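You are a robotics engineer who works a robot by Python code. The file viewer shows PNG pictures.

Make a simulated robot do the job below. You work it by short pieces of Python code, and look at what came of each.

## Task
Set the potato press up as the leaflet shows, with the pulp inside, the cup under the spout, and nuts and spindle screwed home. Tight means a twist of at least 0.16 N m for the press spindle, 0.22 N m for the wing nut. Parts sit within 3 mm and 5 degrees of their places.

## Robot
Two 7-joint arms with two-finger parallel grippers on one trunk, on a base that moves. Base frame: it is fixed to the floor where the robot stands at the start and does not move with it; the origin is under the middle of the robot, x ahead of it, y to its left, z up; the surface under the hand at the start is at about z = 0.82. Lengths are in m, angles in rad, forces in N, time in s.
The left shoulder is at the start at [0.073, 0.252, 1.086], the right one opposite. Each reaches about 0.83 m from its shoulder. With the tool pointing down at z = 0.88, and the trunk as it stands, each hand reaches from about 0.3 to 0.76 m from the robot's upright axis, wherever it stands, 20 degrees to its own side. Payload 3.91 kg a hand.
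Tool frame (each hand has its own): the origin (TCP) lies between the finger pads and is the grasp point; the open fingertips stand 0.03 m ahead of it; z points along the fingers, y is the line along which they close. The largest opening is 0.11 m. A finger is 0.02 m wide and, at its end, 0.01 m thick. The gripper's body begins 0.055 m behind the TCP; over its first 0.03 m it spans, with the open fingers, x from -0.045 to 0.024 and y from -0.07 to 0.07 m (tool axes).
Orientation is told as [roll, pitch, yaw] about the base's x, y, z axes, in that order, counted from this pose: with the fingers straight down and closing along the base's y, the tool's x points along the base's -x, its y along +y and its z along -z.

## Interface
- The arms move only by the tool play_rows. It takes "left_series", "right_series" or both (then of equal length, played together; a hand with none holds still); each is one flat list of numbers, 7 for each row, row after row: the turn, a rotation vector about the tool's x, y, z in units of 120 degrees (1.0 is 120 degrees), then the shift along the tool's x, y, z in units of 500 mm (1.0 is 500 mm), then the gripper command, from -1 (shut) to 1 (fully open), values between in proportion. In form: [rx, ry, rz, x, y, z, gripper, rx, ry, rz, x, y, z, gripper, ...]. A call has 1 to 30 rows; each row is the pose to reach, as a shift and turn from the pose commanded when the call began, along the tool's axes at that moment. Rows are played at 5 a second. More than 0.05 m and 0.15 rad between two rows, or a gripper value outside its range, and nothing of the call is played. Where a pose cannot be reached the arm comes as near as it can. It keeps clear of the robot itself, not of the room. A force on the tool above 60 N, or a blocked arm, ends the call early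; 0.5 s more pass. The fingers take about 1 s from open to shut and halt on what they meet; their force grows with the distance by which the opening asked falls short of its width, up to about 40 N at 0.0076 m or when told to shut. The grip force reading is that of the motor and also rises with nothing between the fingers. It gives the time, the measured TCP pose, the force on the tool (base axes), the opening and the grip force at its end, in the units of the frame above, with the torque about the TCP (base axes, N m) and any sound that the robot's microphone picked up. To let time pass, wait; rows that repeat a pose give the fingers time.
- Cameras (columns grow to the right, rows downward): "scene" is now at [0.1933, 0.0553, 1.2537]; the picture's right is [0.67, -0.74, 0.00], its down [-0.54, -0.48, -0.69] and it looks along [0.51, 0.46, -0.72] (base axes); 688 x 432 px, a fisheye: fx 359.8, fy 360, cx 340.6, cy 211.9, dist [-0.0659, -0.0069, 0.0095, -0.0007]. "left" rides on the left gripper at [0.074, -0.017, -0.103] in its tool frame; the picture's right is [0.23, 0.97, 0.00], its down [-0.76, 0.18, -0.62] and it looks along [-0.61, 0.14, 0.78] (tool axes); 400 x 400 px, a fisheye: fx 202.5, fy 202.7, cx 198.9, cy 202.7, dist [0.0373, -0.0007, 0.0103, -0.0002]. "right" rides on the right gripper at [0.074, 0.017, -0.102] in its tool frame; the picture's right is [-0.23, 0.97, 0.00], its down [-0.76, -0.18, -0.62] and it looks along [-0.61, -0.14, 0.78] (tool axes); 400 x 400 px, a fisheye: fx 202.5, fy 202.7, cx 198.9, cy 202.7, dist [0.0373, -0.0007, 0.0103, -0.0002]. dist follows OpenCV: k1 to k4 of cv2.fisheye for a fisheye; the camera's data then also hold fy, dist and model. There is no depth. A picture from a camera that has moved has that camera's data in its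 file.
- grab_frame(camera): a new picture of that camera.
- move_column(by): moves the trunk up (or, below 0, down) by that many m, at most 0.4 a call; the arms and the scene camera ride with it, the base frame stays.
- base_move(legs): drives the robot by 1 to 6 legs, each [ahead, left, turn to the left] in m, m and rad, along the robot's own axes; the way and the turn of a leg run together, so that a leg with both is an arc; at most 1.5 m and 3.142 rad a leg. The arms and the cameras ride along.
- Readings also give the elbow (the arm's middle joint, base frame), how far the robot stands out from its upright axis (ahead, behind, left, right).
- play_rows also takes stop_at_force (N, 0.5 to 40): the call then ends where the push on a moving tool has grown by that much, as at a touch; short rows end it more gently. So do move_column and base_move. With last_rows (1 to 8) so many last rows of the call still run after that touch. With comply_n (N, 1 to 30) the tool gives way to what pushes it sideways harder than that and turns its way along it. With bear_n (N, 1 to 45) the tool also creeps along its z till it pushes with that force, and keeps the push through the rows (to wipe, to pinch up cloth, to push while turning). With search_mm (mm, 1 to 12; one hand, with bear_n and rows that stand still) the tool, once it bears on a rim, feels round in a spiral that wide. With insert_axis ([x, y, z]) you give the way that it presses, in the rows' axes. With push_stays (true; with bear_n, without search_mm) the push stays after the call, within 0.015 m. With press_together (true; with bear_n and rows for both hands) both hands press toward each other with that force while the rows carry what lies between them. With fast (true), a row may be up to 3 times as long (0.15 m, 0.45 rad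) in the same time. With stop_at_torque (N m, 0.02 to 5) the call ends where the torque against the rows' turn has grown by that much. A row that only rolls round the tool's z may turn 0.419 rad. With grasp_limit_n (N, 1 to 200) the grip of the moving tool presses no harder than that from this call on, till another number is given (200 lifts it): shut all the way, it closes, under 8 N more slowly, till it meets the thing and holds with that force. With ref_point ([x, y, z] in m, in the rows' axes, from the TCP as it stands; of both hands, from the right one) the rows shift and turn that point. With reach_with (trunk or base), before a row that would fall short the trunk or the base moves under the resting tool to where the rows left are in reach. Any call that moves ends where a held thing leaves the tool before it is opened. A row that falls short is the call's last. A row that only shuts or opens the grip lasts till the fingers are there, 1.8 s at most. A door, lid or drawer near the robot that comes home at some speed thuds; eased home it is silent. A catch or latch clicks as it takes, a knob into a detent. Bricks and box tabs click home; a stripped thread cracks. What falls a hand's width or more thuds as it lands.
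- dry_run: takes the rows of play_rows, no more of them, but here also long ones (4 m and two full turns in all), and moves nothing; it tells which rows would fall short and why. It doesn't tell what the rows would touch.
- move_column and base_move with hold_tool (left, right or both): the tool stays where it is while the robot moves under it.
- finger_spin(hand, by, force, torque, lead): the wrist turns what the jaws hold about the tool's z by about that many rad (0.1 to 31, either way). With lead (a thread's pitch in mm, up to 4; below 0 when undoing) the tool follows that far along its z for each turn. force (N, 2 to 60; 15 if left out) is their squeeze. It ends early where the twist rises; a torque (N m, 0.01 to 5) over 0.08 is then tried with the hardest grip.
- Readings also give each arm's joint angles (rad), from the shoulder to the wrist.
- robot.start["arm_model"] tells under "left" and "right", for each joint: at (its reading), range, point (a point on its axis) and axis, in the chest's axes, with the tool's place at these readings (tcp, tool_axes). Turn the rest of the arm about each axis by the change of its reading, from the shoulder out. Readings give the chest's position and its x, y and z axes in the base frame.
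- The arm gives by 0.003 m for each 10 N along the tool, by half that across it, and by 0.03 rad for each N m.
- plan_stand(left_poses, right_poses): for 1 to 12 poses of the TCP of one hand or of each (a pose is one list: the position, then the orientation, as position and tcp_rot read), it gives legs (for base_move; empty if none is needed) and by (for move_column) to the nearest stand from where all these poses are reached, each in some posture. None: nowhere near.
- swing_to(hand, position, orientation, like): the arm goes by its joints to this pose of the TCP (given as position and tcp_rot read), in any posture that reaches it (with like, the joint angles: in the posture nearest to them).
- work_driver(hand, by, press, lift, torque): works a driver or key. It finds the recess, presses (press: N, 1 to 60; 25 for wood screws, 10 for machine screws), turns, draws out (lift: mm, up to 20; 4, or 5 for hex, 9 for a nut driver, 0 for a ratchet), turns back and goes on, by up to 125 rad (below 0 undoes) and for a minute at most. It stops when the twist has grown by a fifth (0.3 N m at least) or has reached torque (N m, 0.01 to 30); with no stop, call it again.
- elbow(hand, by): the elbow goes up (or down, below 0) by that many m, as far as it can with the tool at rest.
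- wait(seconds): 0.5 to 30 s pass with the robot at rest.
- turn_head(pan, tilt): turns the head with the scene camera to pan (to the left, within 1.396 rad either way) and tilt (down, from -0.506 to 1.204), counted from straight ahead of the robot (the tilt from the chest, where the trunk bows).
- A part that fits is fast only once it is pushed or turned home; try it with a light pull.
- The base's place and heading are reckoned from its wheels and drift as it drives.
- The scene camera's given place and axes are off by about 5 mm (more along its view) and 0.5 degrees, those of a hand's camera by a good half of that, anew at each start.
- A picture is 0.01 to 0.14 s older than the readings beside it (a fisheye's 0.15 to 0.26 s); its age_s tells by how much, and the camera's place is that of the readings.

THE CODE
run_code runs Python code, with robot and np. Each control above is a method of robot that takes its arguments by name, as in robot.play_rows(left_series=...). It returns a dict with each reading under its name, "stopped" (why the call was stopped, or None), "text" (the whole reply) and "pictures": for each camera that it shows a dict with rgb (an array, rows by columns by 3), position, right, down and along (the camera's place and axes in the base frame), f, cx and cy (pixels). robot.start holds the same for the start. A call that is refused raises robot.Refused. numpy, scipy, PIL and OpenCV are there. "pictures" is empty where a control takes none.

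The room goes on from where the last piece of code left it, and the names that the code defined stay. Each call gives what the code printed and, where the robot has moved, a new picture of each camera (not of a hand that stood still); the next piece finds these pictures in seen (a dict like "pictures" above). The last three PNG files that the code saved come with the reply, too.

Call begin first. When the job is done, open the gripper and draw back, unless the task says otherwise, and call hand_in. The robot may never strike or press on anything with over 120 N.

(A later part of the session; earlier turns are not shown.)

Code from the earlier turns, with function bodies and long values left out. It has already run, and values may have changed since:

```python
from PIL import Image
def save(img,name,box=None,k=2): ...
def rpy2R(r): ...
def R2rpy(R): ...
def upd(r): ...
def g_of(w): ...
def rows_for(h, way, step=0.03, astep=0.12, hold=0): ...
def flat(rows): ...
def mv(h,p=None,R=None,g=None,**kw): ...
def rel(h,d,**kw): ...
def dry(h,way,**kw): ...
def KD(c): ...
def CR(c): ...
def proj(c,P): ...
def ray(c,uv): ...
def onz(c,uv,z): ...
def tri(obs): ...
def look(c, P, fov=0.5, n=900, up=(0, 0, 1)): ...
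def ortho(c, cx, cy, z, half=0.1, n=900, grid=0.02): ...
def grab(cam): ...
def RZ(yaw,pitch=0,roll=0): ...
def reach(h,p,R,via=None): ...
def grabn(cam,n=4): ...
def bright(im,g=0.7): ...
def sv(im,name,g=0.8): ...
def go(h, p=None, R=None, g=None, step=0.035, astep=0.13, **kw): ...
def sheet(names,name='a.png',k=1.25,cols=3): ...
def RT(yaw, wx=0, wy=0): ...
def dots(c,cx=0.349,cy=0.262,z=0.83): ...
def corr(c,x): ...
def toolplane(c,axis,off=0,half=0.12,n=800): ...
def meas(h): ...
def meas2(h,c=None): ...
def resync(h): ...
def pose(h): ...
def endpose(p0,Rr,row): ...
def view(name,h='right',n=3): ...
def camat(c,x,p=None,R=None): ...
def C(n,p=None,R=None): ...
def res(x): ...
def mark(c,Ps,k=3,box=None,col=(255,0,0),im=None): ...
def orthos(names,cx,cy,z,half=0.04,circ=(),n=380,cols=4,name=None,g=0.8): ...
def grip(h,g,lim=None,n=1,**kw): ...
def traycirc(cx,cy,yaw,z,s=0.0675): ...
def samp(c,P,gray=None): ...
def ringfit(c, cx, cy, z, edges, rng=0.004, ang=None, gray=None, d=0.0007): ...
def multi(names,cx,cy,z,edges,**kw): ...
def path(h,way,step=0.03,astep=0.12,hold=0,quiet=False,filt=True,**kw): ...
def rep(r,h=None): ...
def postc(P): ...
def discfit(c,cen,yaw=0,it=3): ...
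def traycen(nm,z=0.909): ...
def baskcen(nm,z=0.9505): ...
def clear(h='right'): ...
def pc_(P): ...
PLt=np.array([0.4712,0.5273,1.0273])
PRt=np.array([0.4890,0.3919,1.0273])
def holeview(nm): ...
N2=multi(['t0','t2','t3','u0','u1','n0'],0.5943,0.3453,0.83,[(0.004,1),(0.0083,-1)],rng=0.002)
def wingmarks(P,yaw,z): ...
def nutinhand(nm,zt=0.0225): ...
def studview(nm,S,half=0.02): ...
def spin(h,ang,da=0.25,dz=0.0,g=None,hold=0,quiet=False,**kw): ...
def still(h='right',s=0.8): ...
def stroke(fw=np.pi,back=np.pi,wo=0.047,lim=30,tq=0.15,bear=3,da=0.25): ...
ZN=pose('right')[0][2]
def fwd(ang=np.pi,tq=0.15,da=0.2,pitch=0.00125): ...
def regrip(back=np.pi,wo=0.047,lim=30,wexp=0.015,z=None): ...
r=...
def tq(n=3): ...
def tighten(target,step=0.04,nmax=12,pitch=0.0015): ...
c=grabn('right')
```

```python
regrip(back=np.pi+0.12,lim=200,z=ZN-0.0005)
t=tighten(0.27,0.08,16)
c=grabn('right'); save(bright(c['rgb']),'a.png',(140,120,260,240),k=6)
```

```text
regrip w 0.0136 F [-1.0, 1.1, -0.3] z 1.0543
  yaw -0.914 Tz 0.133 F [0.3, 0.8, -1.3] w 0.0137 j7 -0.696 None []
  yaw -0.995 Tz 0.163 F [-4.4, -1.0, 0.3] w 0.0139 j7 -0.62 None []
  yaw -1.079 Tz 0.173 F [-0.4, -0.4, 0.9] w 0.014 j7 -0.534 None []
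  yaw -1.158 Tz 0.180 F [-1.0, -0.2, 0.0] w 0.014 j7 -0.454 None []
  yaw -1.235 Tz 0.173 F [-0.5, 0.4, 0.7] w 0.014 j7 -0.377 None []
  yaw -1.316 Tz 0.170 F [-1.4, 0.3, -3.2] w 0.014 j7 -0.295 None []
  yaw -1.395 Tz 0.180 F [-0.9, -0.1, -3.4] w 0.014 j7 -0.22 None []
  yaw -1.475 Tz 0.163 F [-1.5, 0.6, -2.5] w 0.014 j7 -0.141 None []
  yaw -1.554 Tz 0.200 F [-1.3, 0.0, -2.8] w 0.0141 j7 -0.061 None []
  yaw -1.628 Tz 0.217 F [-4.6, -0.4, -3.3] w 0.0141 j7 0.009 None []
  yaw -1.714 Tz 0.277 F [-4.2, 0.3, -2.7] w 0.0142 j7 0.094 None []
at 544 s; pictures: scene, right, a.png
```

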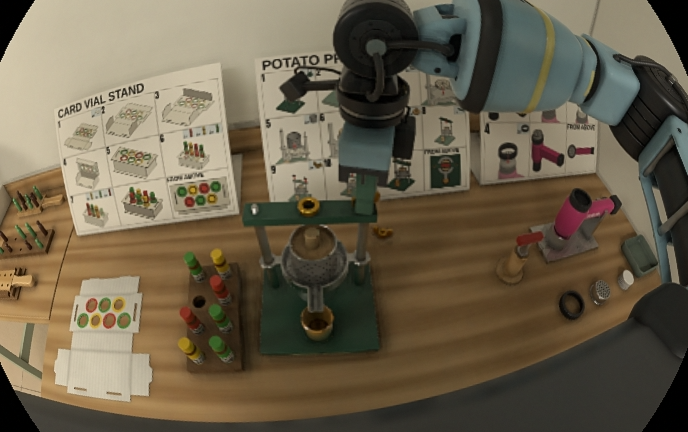

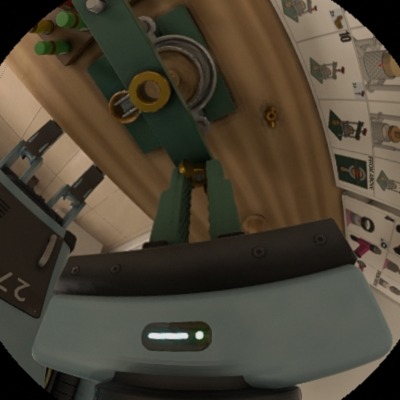

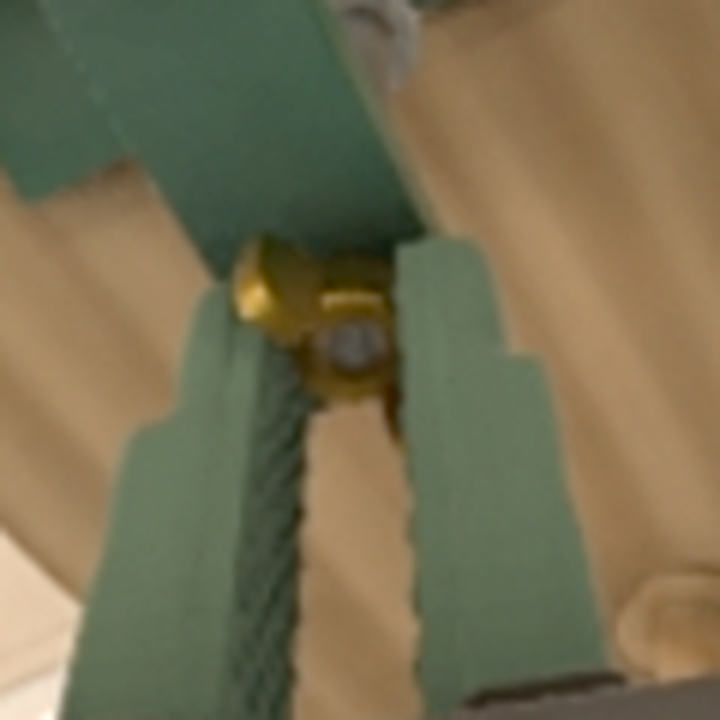

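```python
print(tq(8)[0])
for i in range(5):
    r=spin('right',0.035,da=0.035,quiet=True,hold=1); t,q=tq(6)
    print('yaw',q['right_tcp_rot'][2],'Tz %.3f'%t,q['right_contact_force'],q['right_opening'],[k for k in r if 'sound' in k or 'hear' in k])
    if t>=0.32: break
c=grabn('right'); save(bright(c['rgb']),'a.png',(140,120,260,240),k=6)
```

```text
0.185
yaw -1.747 Tz 0.233 [0.2, 0.5, -2.0] 0.0142 []
yaw -1.78 Tz 0.248 [-0.8, 0.6, -2.2] 0.0142 []
yaw -1.819 Tz 0.270 [-0.5, 0.1, 0.2] 0.0142 []
yaw -1.852 Tz 0.247 [-1.7, 0.8, -3.2] 0.0142 []
yaw -1.889 Tz 0.265 [-0.8, -0.2, -2.7] 0.0142 []
at 565 s; pictures: scene, right, a.png
```

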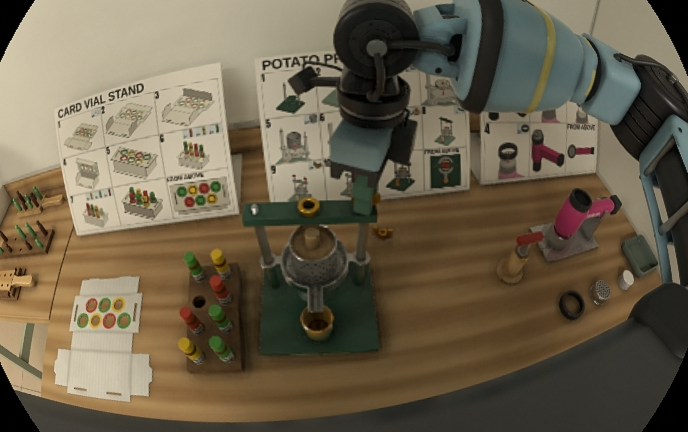

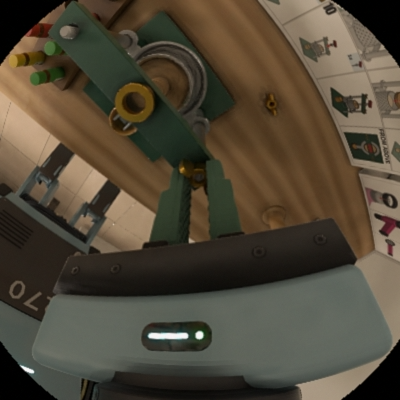

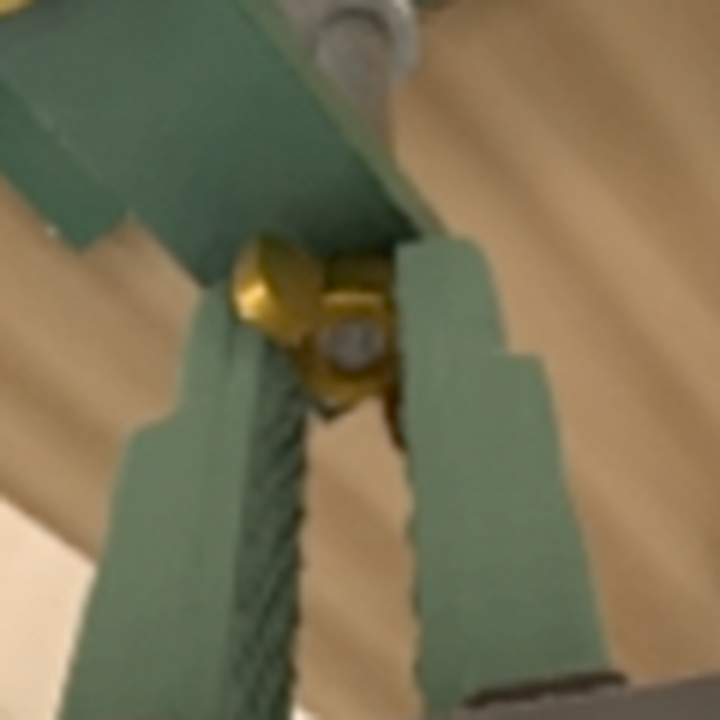

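```python
def tighten2(target,step=0.08,nmax=10,n=4,pitch=0.0015):
    hist=[]
    for i in range(nmax):
        r=spin('right',step,da=step,dz=pitch*step/2/np.pi,quiet=True,hold=1); t,q=tq(n); hist.append(t)
        print('yaw',q['right_tcp_rot'][2],'Tz %.3f'%t,q['right_contact_force'],q['right_opening'],'j7',q['right_joint angles'][6],r['stopped'],[(k,r[k]) for k in r if 'sound' in k or 'hear' in k or 'out of reach' in k])
        if np.mean(hist[-2:])>=target or t>target+0.05 or q['right_joint angles'][6]>2.75: break
    return hist
tighten2(0.315)
c=grabn('right'); save(bright(c['rgb']),'a.png',(140,120,260,240),k=6)
```

```text
yaw -1.965 Tz 0.295 [-0.8, -0.4, -2.5] 0.0143 j7 0.346 None []
yaw -2.044 Tz 0.328 [-1.2, 0.8, -3.0] 0.0145 j7 0.421 None []
yaw -2.122 Tz 0.348 [-0.5, 0.2, -2.8] 0.0143 j7 0.497 None []
at 573 s; pictures: scene, right, a.png
```

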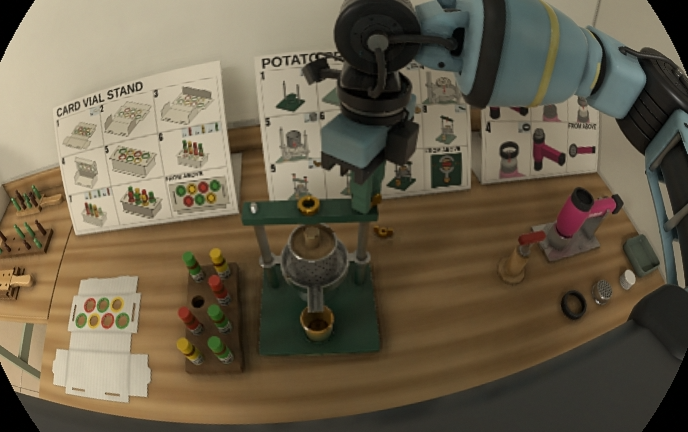

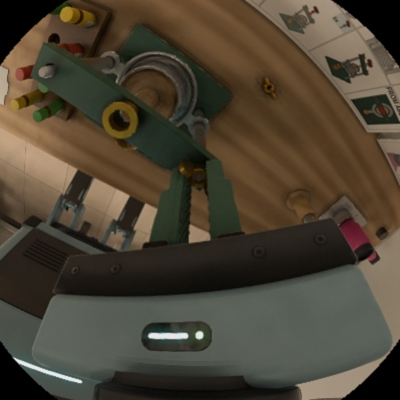

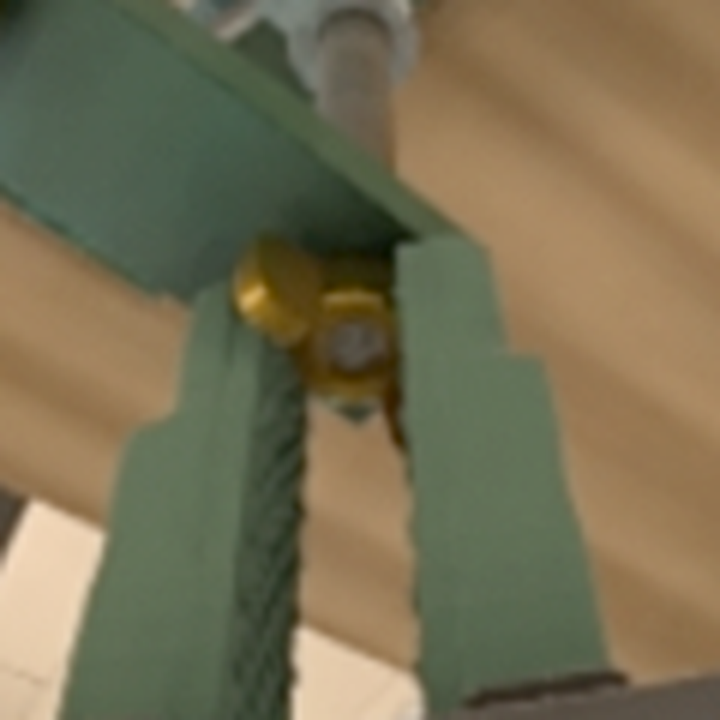

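```python
r=grip('right',g_of(0.047),n=2)
go('right',pose('right')[0]+[0,0,0.05],step=0.012); view('m7')
RN=RZ(-0.17-np.pi/2)
go('right',[N2[0],N2[1],1.10],RN,g=g_of(0.034)); go('right',[N2[0],N2[1],0.95],RN); view('n4'); clear()
r=go('right',[N2[0],N2[1],0.885],RN,step=0.012); c=view('n5'); clear()
b=ringfit(C('n5',*c['cmd']),N2[0],N2[1],0.83,[(0.004,1),(0.0083,-1)],rng=0.002); print(b,c['cmd'][0])
orthos([C('n4'),C('n5',*c['cmd'])],b[0],b[1],0.83,0.028,n=700,circ=[(b[0],b[1],0.83,0.004),(b[0],b[1],0.83,0.0083),(b[0],b[1],0.82,0.0083)]+wingmarks(b,-0.17,0.839),name='a.png');
```

```text
right p [0.4829, 0.39, 1.0541] rot [0.004, -0.001, -2.137] F [0.5, 1.0, 1.3] T [-0.02, -0.01, -0.01] open 0.047 gf 0.0
  cmd [0.4836 0.3899 1.053 ] [ 0.     0.    -2.138]
elbow [0.4466 0.0764 1.1763] wrist [0.594 0.344 1.139] dist to posts [(0.161, 0.0), (0.247, 0.0)] [2.037, 0.503, -1.726, 1.484, -1.52, 1.442, -0.241]
elbow [0.4454 0.0818 1.1449] wrist [0.592 0.347 1.076] dist to posts [(0.123, 0.0), (0.223, 0.0)] [1.934, 0.483, -1.763, 1.452, -1.597, 1.349, -0.237]
[0.59442157 0.345358   0.83      ] [0.59398512 0.3452494  0.88526134]
at 582 s; pictures: scene, right, a.png
```

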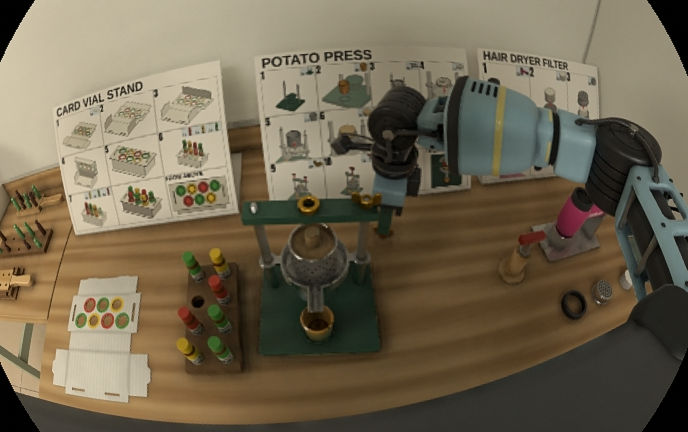

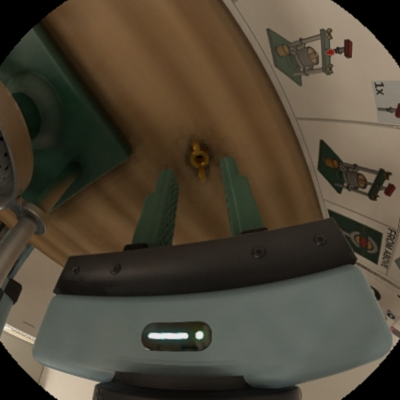

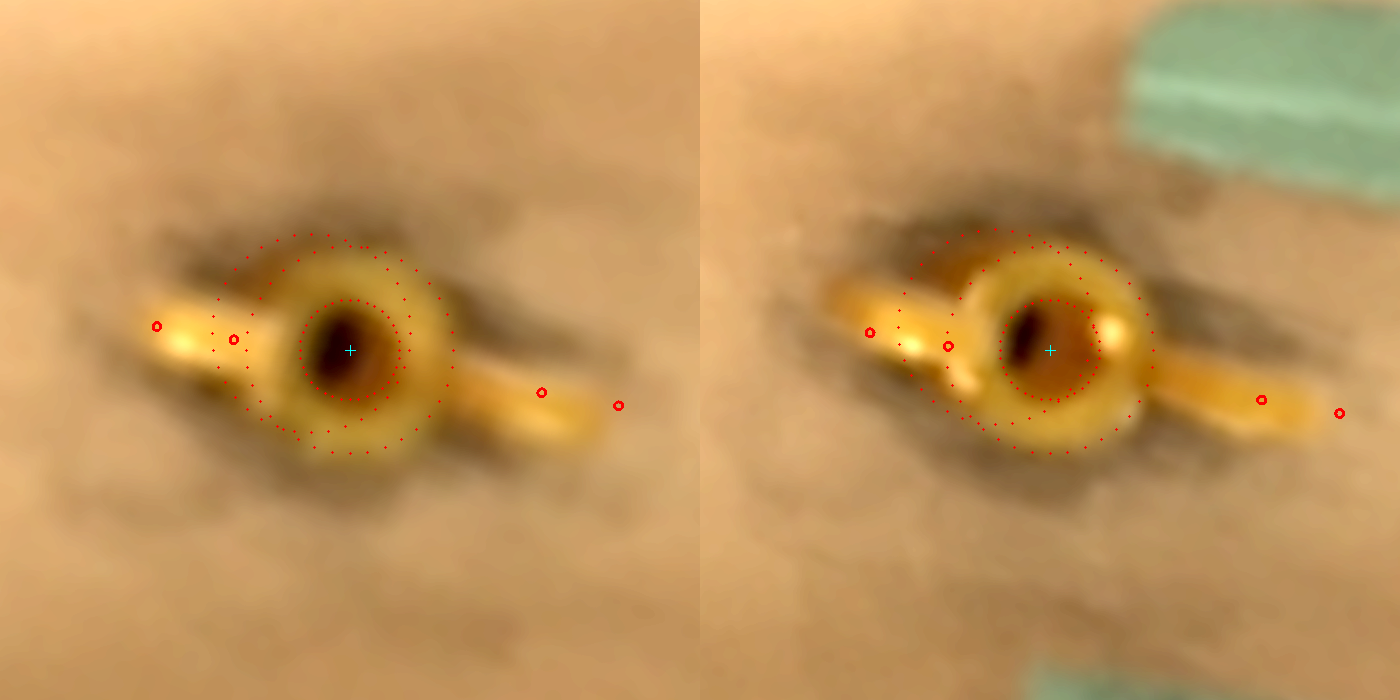

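```python
RN=RZ(-0.19-np.pi/2)
r=mv('right',[0.5943,0.3453,0.8525],RN,step=0.006,stop_at_force=4)
r=grip('right',-1,30,n=3)
r=rel('right',[0,0,0.012],step=0.004,quiet=True)
r=rel('right',[0,0,0.05],step=0.015)
NO,im=nutinhand('n6'); Image.fromarray(im).save('b.png')
go('right',[0.59,0.345,1.11]); S=np.array([0.4707,0.5249,1.028])
go('right',[S[0],S[1],1.11],RZ(-2.2))
ims=[]
r=go('right',[S[0],S[1],1.092],RZ(-2.2),step=0.01); ims.append(studview('s6',S)); print(pose('right')[0])
r=go('right',[S[0],S[1],1.092],RZ(-0.65)); ims.append(studview('s7',S)); print(pose('right')[0],r['right_joint angles'],r["right joints allow a turn about the tool's z of"])
r=go('right',[S[0],S[1],1.092],RZ(1.0)); ims.append(studview('s8',S)); print(pose('right')[0],r['right_joint angles'],r["right joints allow a turn about the tool's z of"]); clear()
Image.fromarray(np.hstack(ims)).save('a.png')
```

```text
right p [0.594, 0.3448, 0.8547] rot [0.004, 0.001, -1.754] F [0.8, 0.6, -0.7] T [0.02, -0.01, -0.02] open 0.0343 gf 0.0
  cmd [0.5942 0.3452 0.8528] [ 1.00e-03  0.00e+00 -1.76e+00]
right p [0.5939, 0.3451, 0.8545] rot [-0.003, -0.002, -1.76] F [0.2, -0.1, 0.0] T [0.03, 0.0, -0.01] open 0.0149 gf 26.6
  cmd [0.5942 0.3452 0.8528] [ 1.00e-03  0.00e+00 -1.76e+00]
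right p [0.5939, 0.3474, 0.9159] rot [-0.003, -0.002, -1.76] F [0.6, 0.0, 0.4] T [-0.02, -0.04, 0.0] open 0.0149 gf 27.2
  cmd [0.5938 0.3454 0.9153] [-1.00e-03 -1.00e-03 -1.76e+00]
nut in tool [ 0.0021 -0.0036  0.0225]
[0.47057151 0.52484668 1.09190041]
[0.47047495 0.52499125 1.09209027] [2.185, 0.063, -1.497, 1.415, -1.381, 1.684, -0.93] [4.189, -2.094]
[0.47073073 0.52483205 1.09198887] [2.121, 0.056, -1.415, 1.414, -1.452, 1.752, -2.574] [5.934, -0.349]
elbow [0.4413 0.2279 1.2239] wrist [0.471 0.525 1.281] dist to posts [(0.227, 0.58), (0.25, 0.15)] [2.121, 0.056, -1.415, 1.414, -1.454, 1.754, -2.573]
at 600 s; pictures: scene, right, b.png, a.png
```

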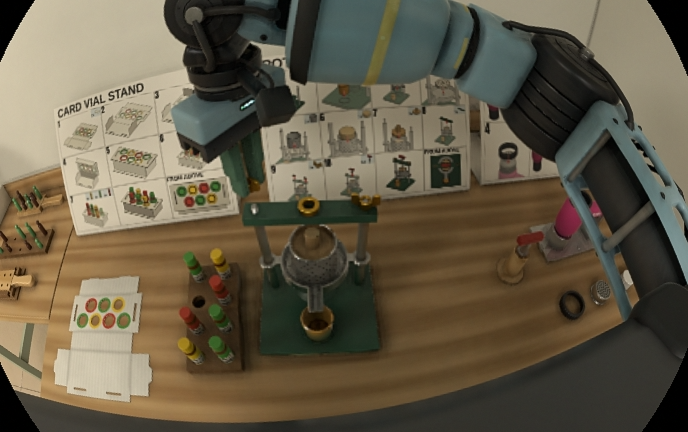

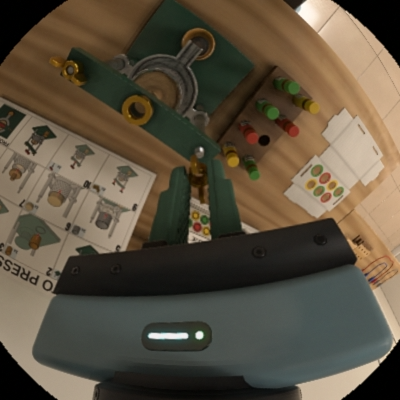

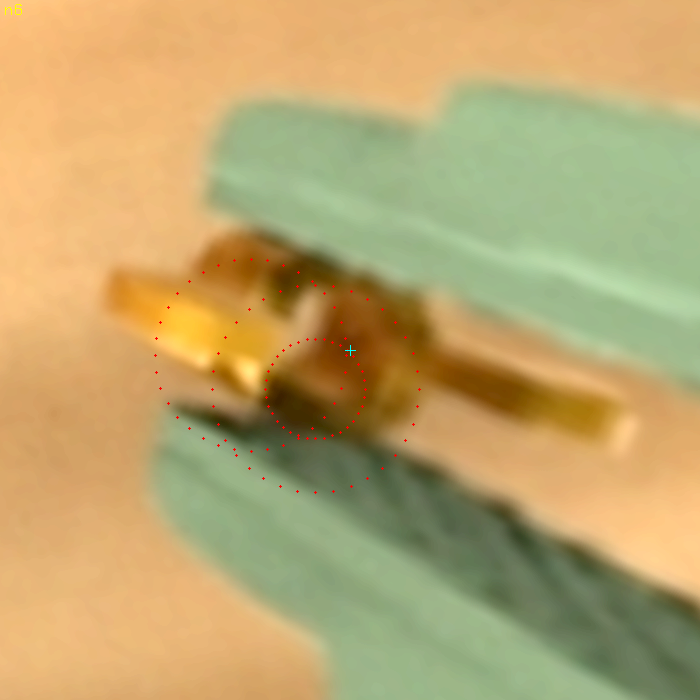

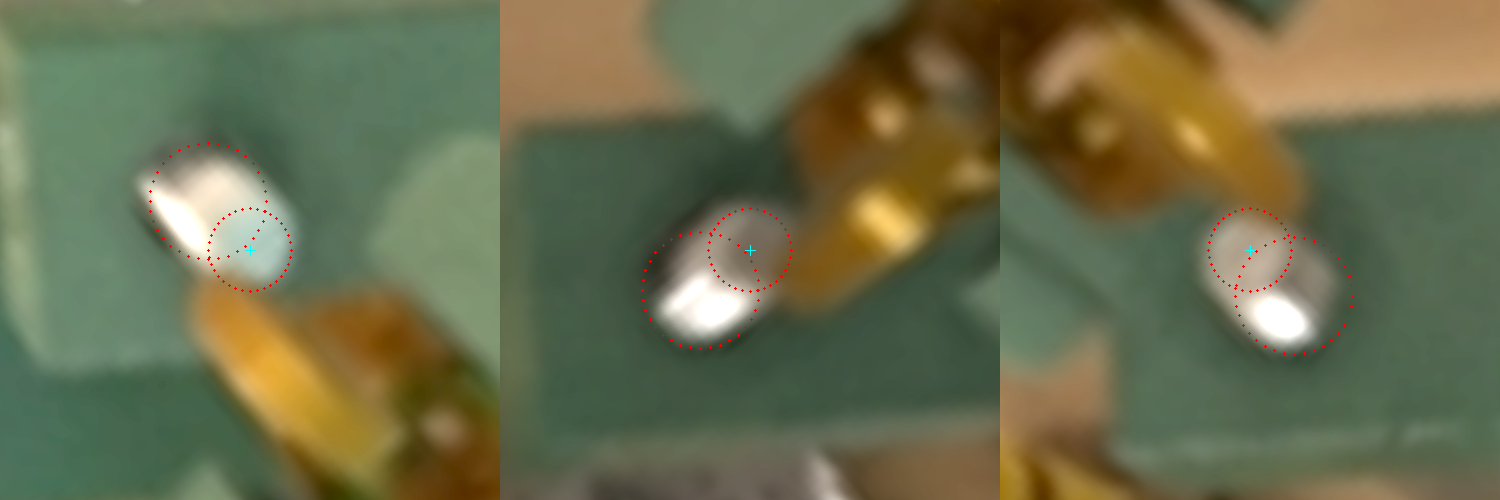

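```python
pc=pose('right')[0]
SL=np.array([pc[0]+0.0004,pc[1]+0.0005])
r=mv('right',[SL[0],SL[1],1.066],RZ(1.1),step=0.006,filt=False)
r=mv('right',[SL[0],SL[1],1.050],step=0.0008,stop_at_force=3,filt=False); q=still()
z0=pose('right')[0][2]
if r['stopped'] and z0<1.0585:
    r=spin('right',2.7,da=0.2,bear_n=3,stop_at_torque=0.15)
    if not r['stopped']: r=spin('right',2.7,da=0.2,bear_n=3,stop_at_torque=0.15)
    still(); pc=pose('right')[0]
    r=mv('right',pc+[0,0,0.004],step=0.0007,filt=False,hold=2,quiet=True); still()
    r=mv('right',pc+[0,0,0.001],step=0.001,filt=False,hold=1,quiet=True); still()
c=grabn('right'); save(bright(c['rgb']),'a.png',(140,120,260,240),k=6)
sv(look(grabn('scene'),PLt,fov=0.2,n=700),'b.png')
```

```text
right p [0.4699, 0.5254, 1.0658] rot [-0.001, 0.002, 1.098] F [-0.4, -0.8, -0.4] T [0.01, -0.01, 0.01] open 0.0149 gf 26.9
  cmd [0.4711 0.5253 1.066 ] [0.  0.  1.1]
right p [0.4716, 0.5266, 1.0586] rot [-0.001, 0.002, 1.098] F [0.2, -0.2, -0.7] T [0.0, 0.04, -0.02] open 0.0149 gf 27.1
  t 603.9 {'stopped': "stopped in row 12 (right hand): the force on the tool changed by as much as was asked; the commanded pose now lies on the row's line, as far along as the tool got"}
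  cmd [0.4711 0.5253 1.0587] [0.  0.  1.1]
  still: p [0.4718 0.5253 1.0586] yaw 1.098 F [0.0, -3.3, -1.1] T [-0.06, 0.03, 0.01] open 0.0149
at 605 s; pictures: scene, right, a.png, b.png
```

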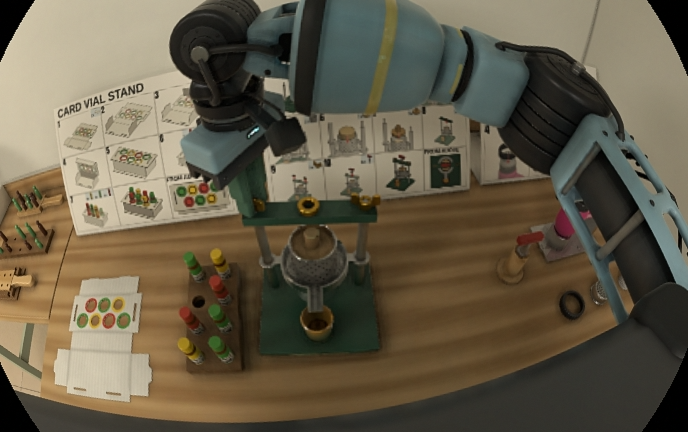

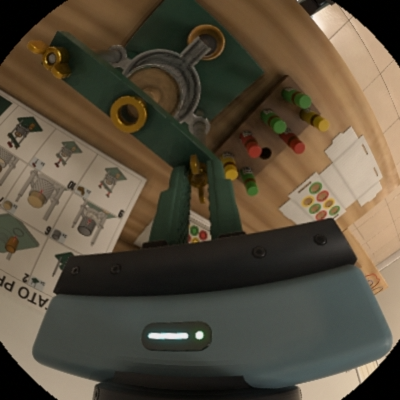

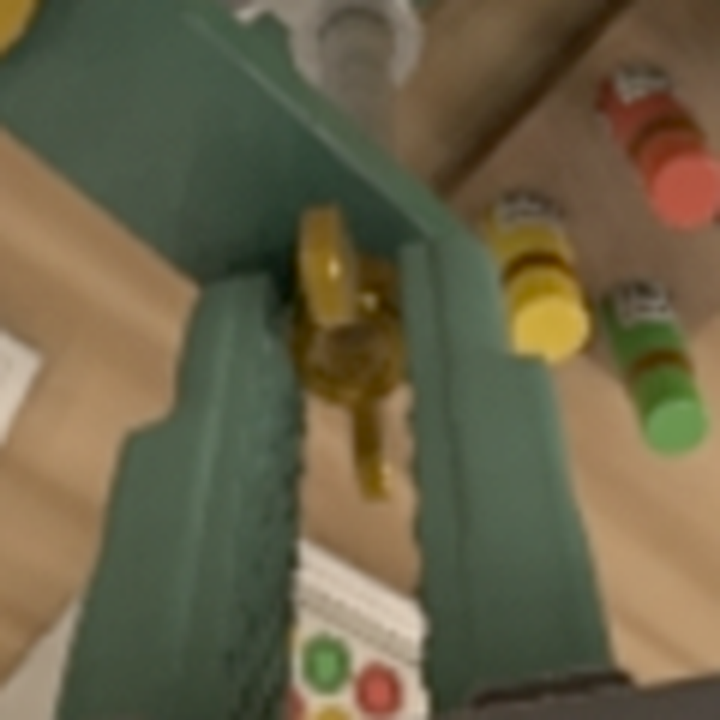

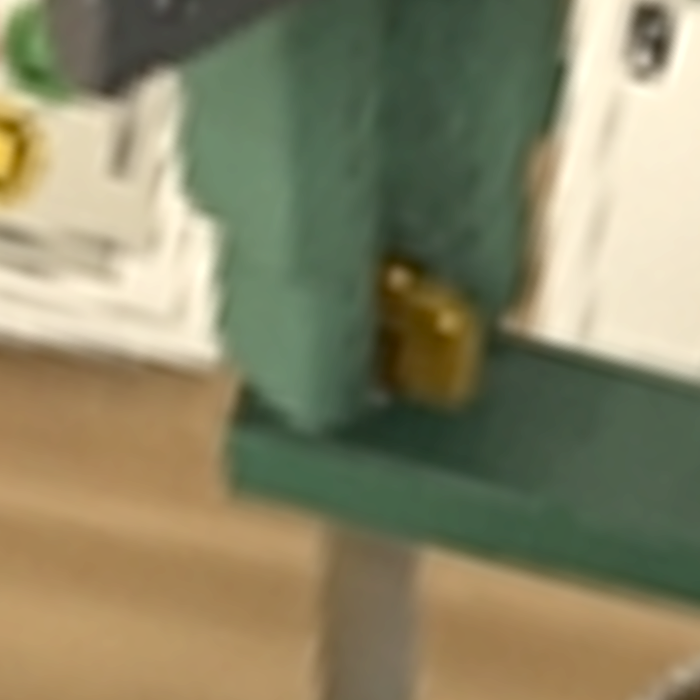

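```python
rel('right',[0,-0.0003,0],filt=False,quiet=True)
r=spin('right',2.7,da=0.2,bear_n=3,stop_at_torque=0.15)
if not r['stopped']: r=spin('right',2.7,da=0.2,bear_n=3,stop_at_torque=0.15)
still(); pc=pose('right')[0]
r=mv('right',pc+[0,0,0.004],step=0.0007,filt=False,hold=2,quiet=True); still()
r=mv('right',pc+[0,0,0.001],step=0.001,filt=False,hold=1,quiet=True); still()
c=grabn('right'); save(bright(c['rgb']),'a.png',(140,120,260,240),k=6)
sv(look(grabn('scene'),PLt,fov=0.2,n=700),'b.png')
```

```text
right p [0.4704, 0.5249, 1.0581] rot [-0.001, -0.001, -1.605] F [0.1, -1.9, 3.3] T [-0.02, 0.05, 0.06] open 0.0149 gf 26.4
  j7 0.038 cmd [0.4711 0.525  1.058 ] [ 0.   0.  -1.6]
right p [0.4703, 0.5251, 1.0576] rot [-0.002, -0.002, 1.977] F [0.7, 0.3, 3.8] T [0.01, 0.01, 0.03] open 0.0149 gf 26.5
  j7 2.728 cmd [0.4711 0.525  1.0572] [0.    0.    1.983]
  still: p [0.4705 0.5248 1.0572] yaw 1.975 F [0.0, 0.1, 3.0] T [-0.01, -0.01, 0.02] open 0.0149
  still: p [0.4709 0.5244 1.0572] yaw 1.981 F [-1.0, -0.5, -10.7] T [-0.03, 0.03, -0.01] open 0.0149
  still: p [0.4709 0.5244 1.0573] yaw 1.981 F [0.4, 0.9, 0.0] T [0.04, 0.0, -0.02] open 0.0149
at 617 s; pictures: scene, right, a.png, b.png
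```

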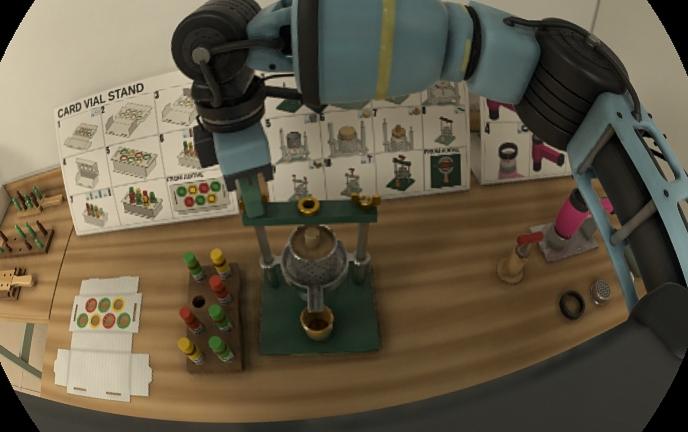

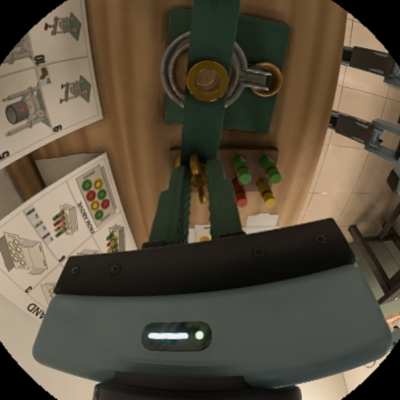

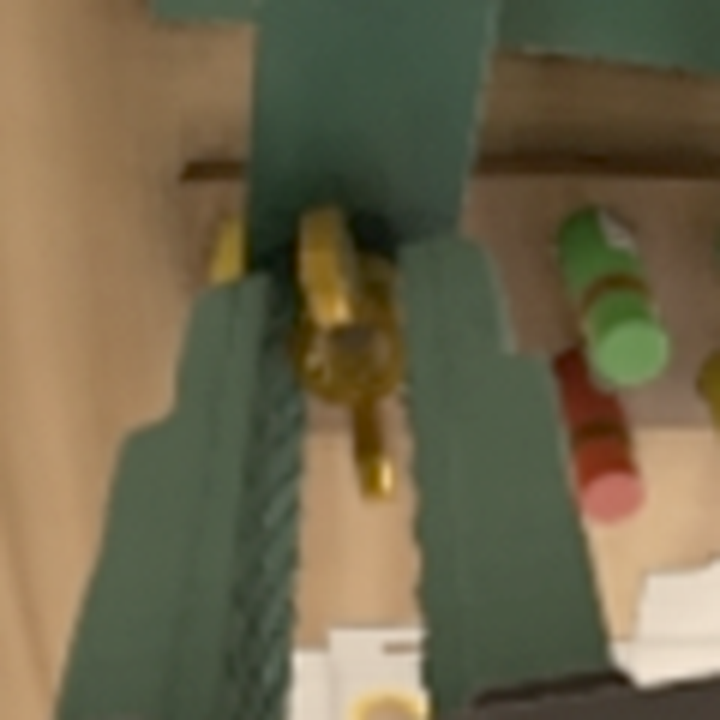

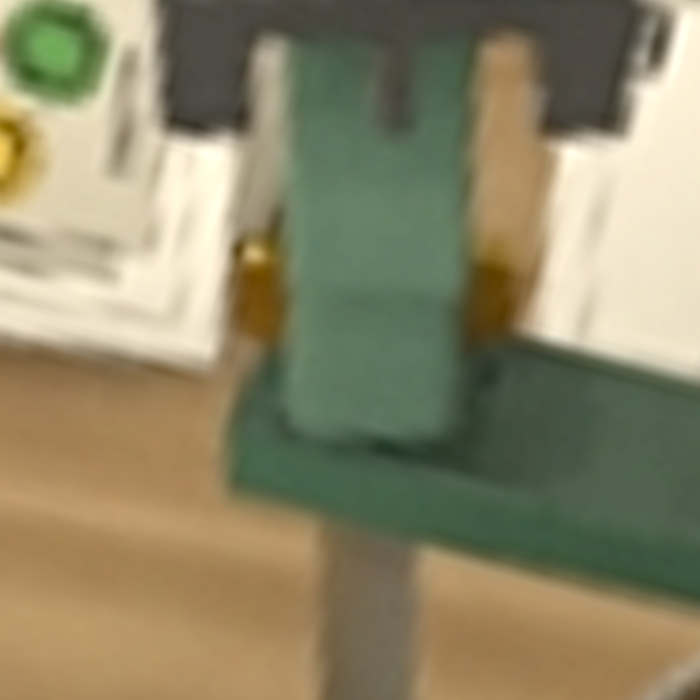

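```python
ZN=1.0540
regrip(z=ZN); r=fwd(2.2,pitch=0.0015)
for i in range(9):
    if r['stopped']: break
    regrip(z=ZN); r=fwd(pitch=0.0015,tq=0.12,da=0.16)
still()
c=grabn('right'); save(bright(c['rgb']),'a.png',(140,120,260,240),k=6)
sv(look(grabn('scene'),PLt,fov=0.2,n=700),'b.png')
```

```text
regrip w 0.0151 F [0.0, -0.5, -0.1] z 1.0529
  fwd z 1.0530 F [-0.3, -2.9, 0.3] T [-0.01, -0.03, 0.05] j7 1.787 w 0.0151 None []
regrip w 0.015 F [-0.3, 0.1, -0.2] z 1.0533
  fwd z 1.0526 F [-1.5, -4.3, 0.5] T [0.03, 0.03, 0.03] j7 1.792 w 0.015 None []
regrip w 0.0146 F [-0.6, 1.2, -0.4] z 1.0533
  fwd z 1.0527 F [0.1, 0.0, 3.2] T [-0.07, 0.0, 0.04] j7 1.798 w 0.0146 None []
regrip w 0.0149 F [-0.4, -2.4, 0.1] z 1.0532
  fwd z 1.0528 F [-0.8, 0.3, -0.2] T [-0.03, -0.01, -0.03] j7 1.796 w 0.0149 None []
regrip w 0.015 F [-0.4, 0.2, 1.0] z 1.0532
  fwd z 1.0519 F [0.2, -3.4, 0.3] T [0.0, 0.02, 0.05] j7 1.792 w 0.015 None []
regrip w 0.0151 F [0.0, 0.3, -0.8] z 1.052
  fwd z 1.0520 F [0.1, 0.1, -0.4] T [-0.04, -0.01, 0.03] j7 1.792 w 0.0151 None []
regrip w 0.0149 F [-0.1, 0.6, -0.1] z 1.0523
  fwd z 1.0515 F [0.5, 0.0, -0.4] T [0.0, 0.02, -0.08] j7 1.03 w 0.014 stopped in row 17 (right hand): the torque grew by the amount asked; the commanded pose is now the measured one []
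  still: p [0.4707 0.5244 1.0515] yaw -2.593 F [0.2, -0.7, -0.4] T [0.01, -0.01, 0.04] open 0.014
at 680 s; pictures: scene, right, a.png, b.png
```

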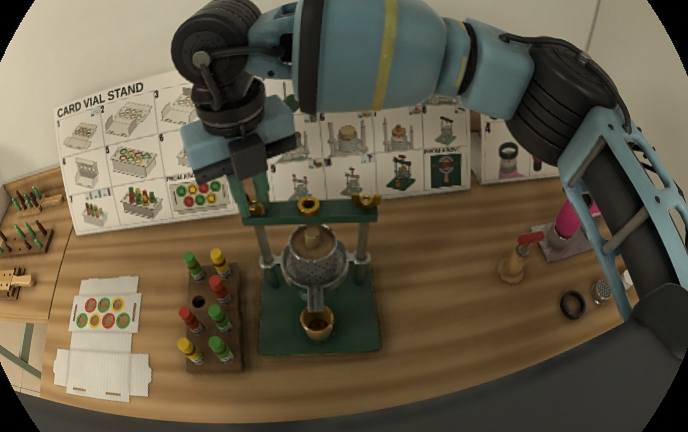

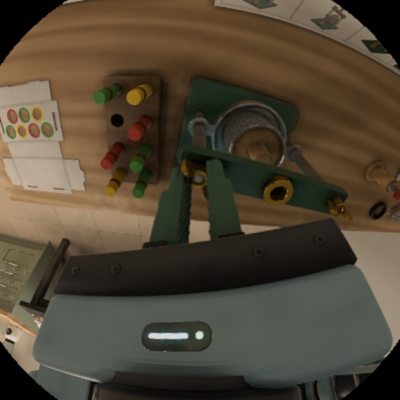

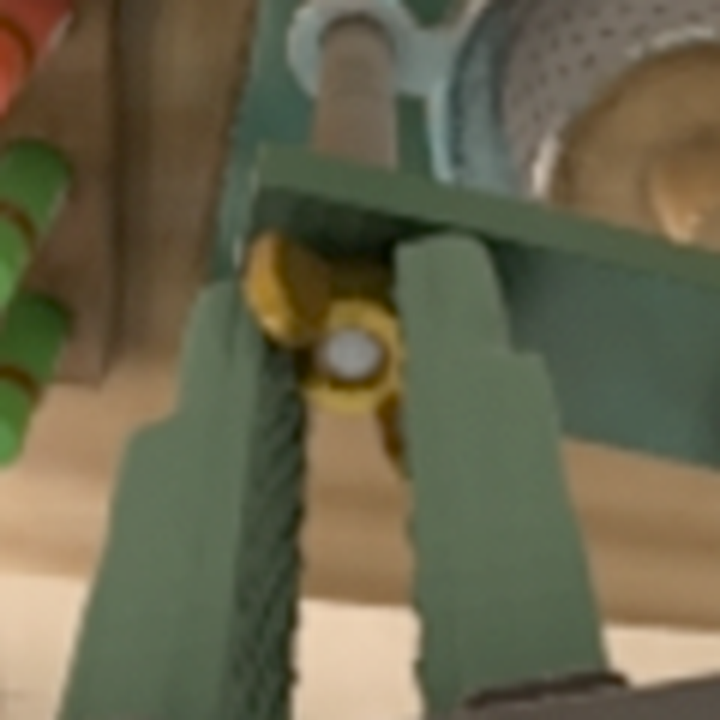

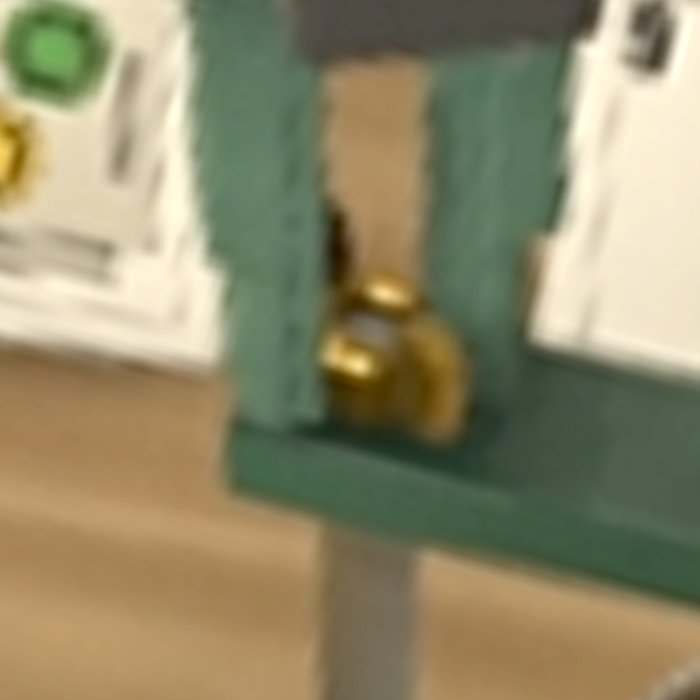

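```python
regrip(back=np.pi+0.1,lim=200,z=1.0535,wexp=0.0143)
tighten2(0.19,step=0.2,nmax=10,n=2)
tighten2(0.325,step=0.09,nmax=16,n=4)
c=grabn('right'); save(bright(c['rgb']),'a.png',(140,120,260,240),k=6)
```

```text
regrip w 0.014 F [-0.2, 0.0, 0.1] z 1.0546
yaw 0.451 Tz 0.050 [-1.0, -0.3, 0.1] 0.0138 j7 -2.011 None []
yaw 0.251 Tz 0.085 [0.3, 0.5, 1.2] 0.0138 j7 -1.812 None []
yaw 0.055 Tz 0.080 [0.0, -1.3, -1.1] 0.0138 j7 -1.614 None []
yaw -0.151 Tz 0.120 [0.5, 0.4, 2.9] 0.0139 j7 -1.408 None []
yaw -0.348 Tz 0.105 [-0.1, 1.1, 1.5] 0.0139 j7 -1.211 None []
yaw -0.546 Tz 0.185 [-0.9, -0.1, -0.3] 0.0139 j7 -1.012 None []
yaw -0.749 Tz 0.160 [-2.3, -1.2, 1.3] 0.0139 j7 -0.812 None []
yaw -0.948 Tz 0.140 [-3.4, -3.7, -0.3] 0.0142 j7 -0.613 None []
yaw -1.147 Tz 0.195 [-2.9, 0.7, 0.0] 0.0142 j7 -0.414 None []
yaw -1.348 Tz 0.200 [0.0, 0.2, -0.3] 0.0142 j7 -0.216 None []
yaw -1.44 Tz 0.215 [-2.7, -1.0, -0.8] 0.0143 j7 -0.124 None []
yaw -1.522 Tz 0.217 [-2.7, -0.3, -0.2] 0.0143 j7 -0.044 None []
yaw -1.62 Tz 0.232 [-2.9, 0.1, -0.2] 0.0143 j7 0.054 None []
yaw -1.71 Tz 0.235 [-3.8, -0.6, 0.3] 0.0143 j7 0.143 None []
yaw -1.795 Tz 0.268 [-0.6, -2.9, 0.0] 0.0141 j7 0.232 None []
yaw -1.887 Tz 0.318 [-0.6, -3.6, -0.2] 0.0142 j7 0.323 None []
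yaw -1.976 Tz 0.323 [-0.2, -3.2, 0.3] 0.0142 j7 0.412 None []
yaw -2.062 Tz 0.348 [-3.4, -1.1, 0.1] 0.0145 j7 0.497 None []
at 721 s; pictures: scene, right, a.png
```

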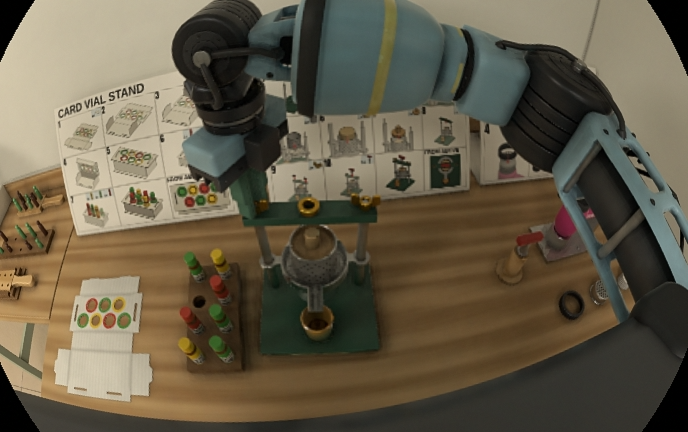

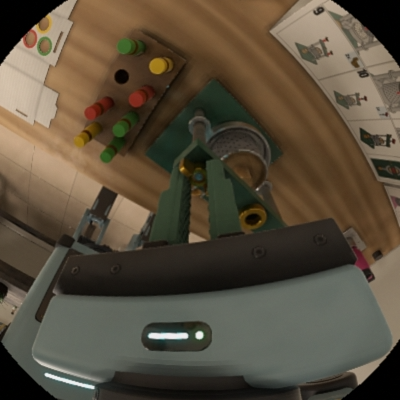

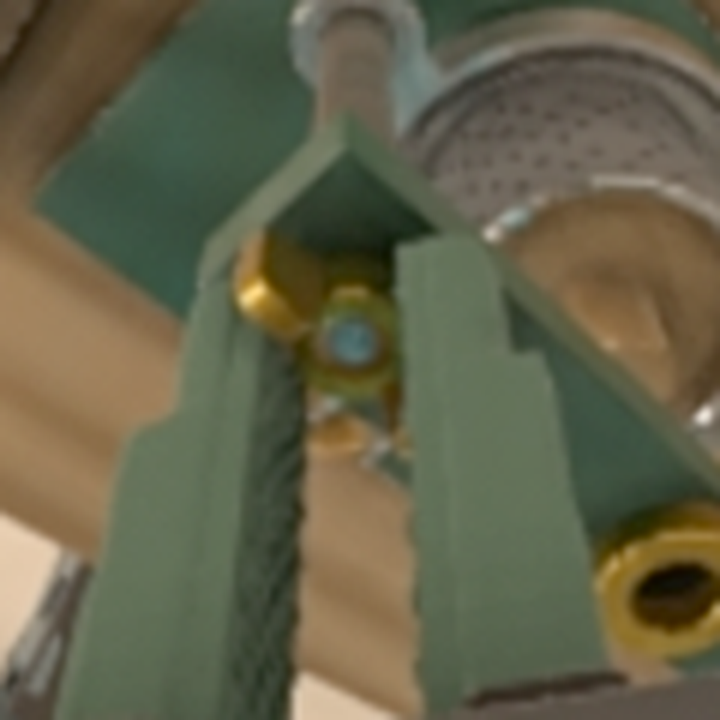

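```python
r=grip('right',g_of(0.047),n=2,quiet=True)
go('right',pose('right')[0]+[0,0,0.045],step=0.012)
for k,yy in enumerate([-2.6,-1.44,0.3]):
    go('right',[0.477,0.458,1.095],RZ(yy)); view('h%d'%k)
HBn=multi(['h0','h1','h2'],0.477,0.458,1.026,[(0.007,1),(0.014,-1)],rng=0.004)
orthos(['h0','h1','h2'],HBn[0],HBn[1],HBn[2],0.022,n=480,circ=[(*HBn,0.007),(*HBn,0.014)],name='a.png')
go('right',[0.50,0.25,1.10]); 
for k,(pp,yy) in enumerate([([0.52,0.12,1.04],0.2),([0.51,0.11,1.03],-1.35),([0.51,0.11,1.03],-2.6)]):
    go('right',pp,RZ(yy)); view('v%d'%k)
orthos(['v0','v1','v2','k13','t0','t4','g1','g2'],0.511,0.107,0.925,0.045,name='b.png')
sv(look(grabn('scene'),[0.511,0.107,0.89],fov=0.3,n=700),'c.png')
```

```text
[0.4774 0.4578 1.0245] [[-0.4, -0.0], [0.0, -0.0], [-0.4, 0.1]]
at 742 s; pictures: scene, right, a.png, b.png, c.png
```

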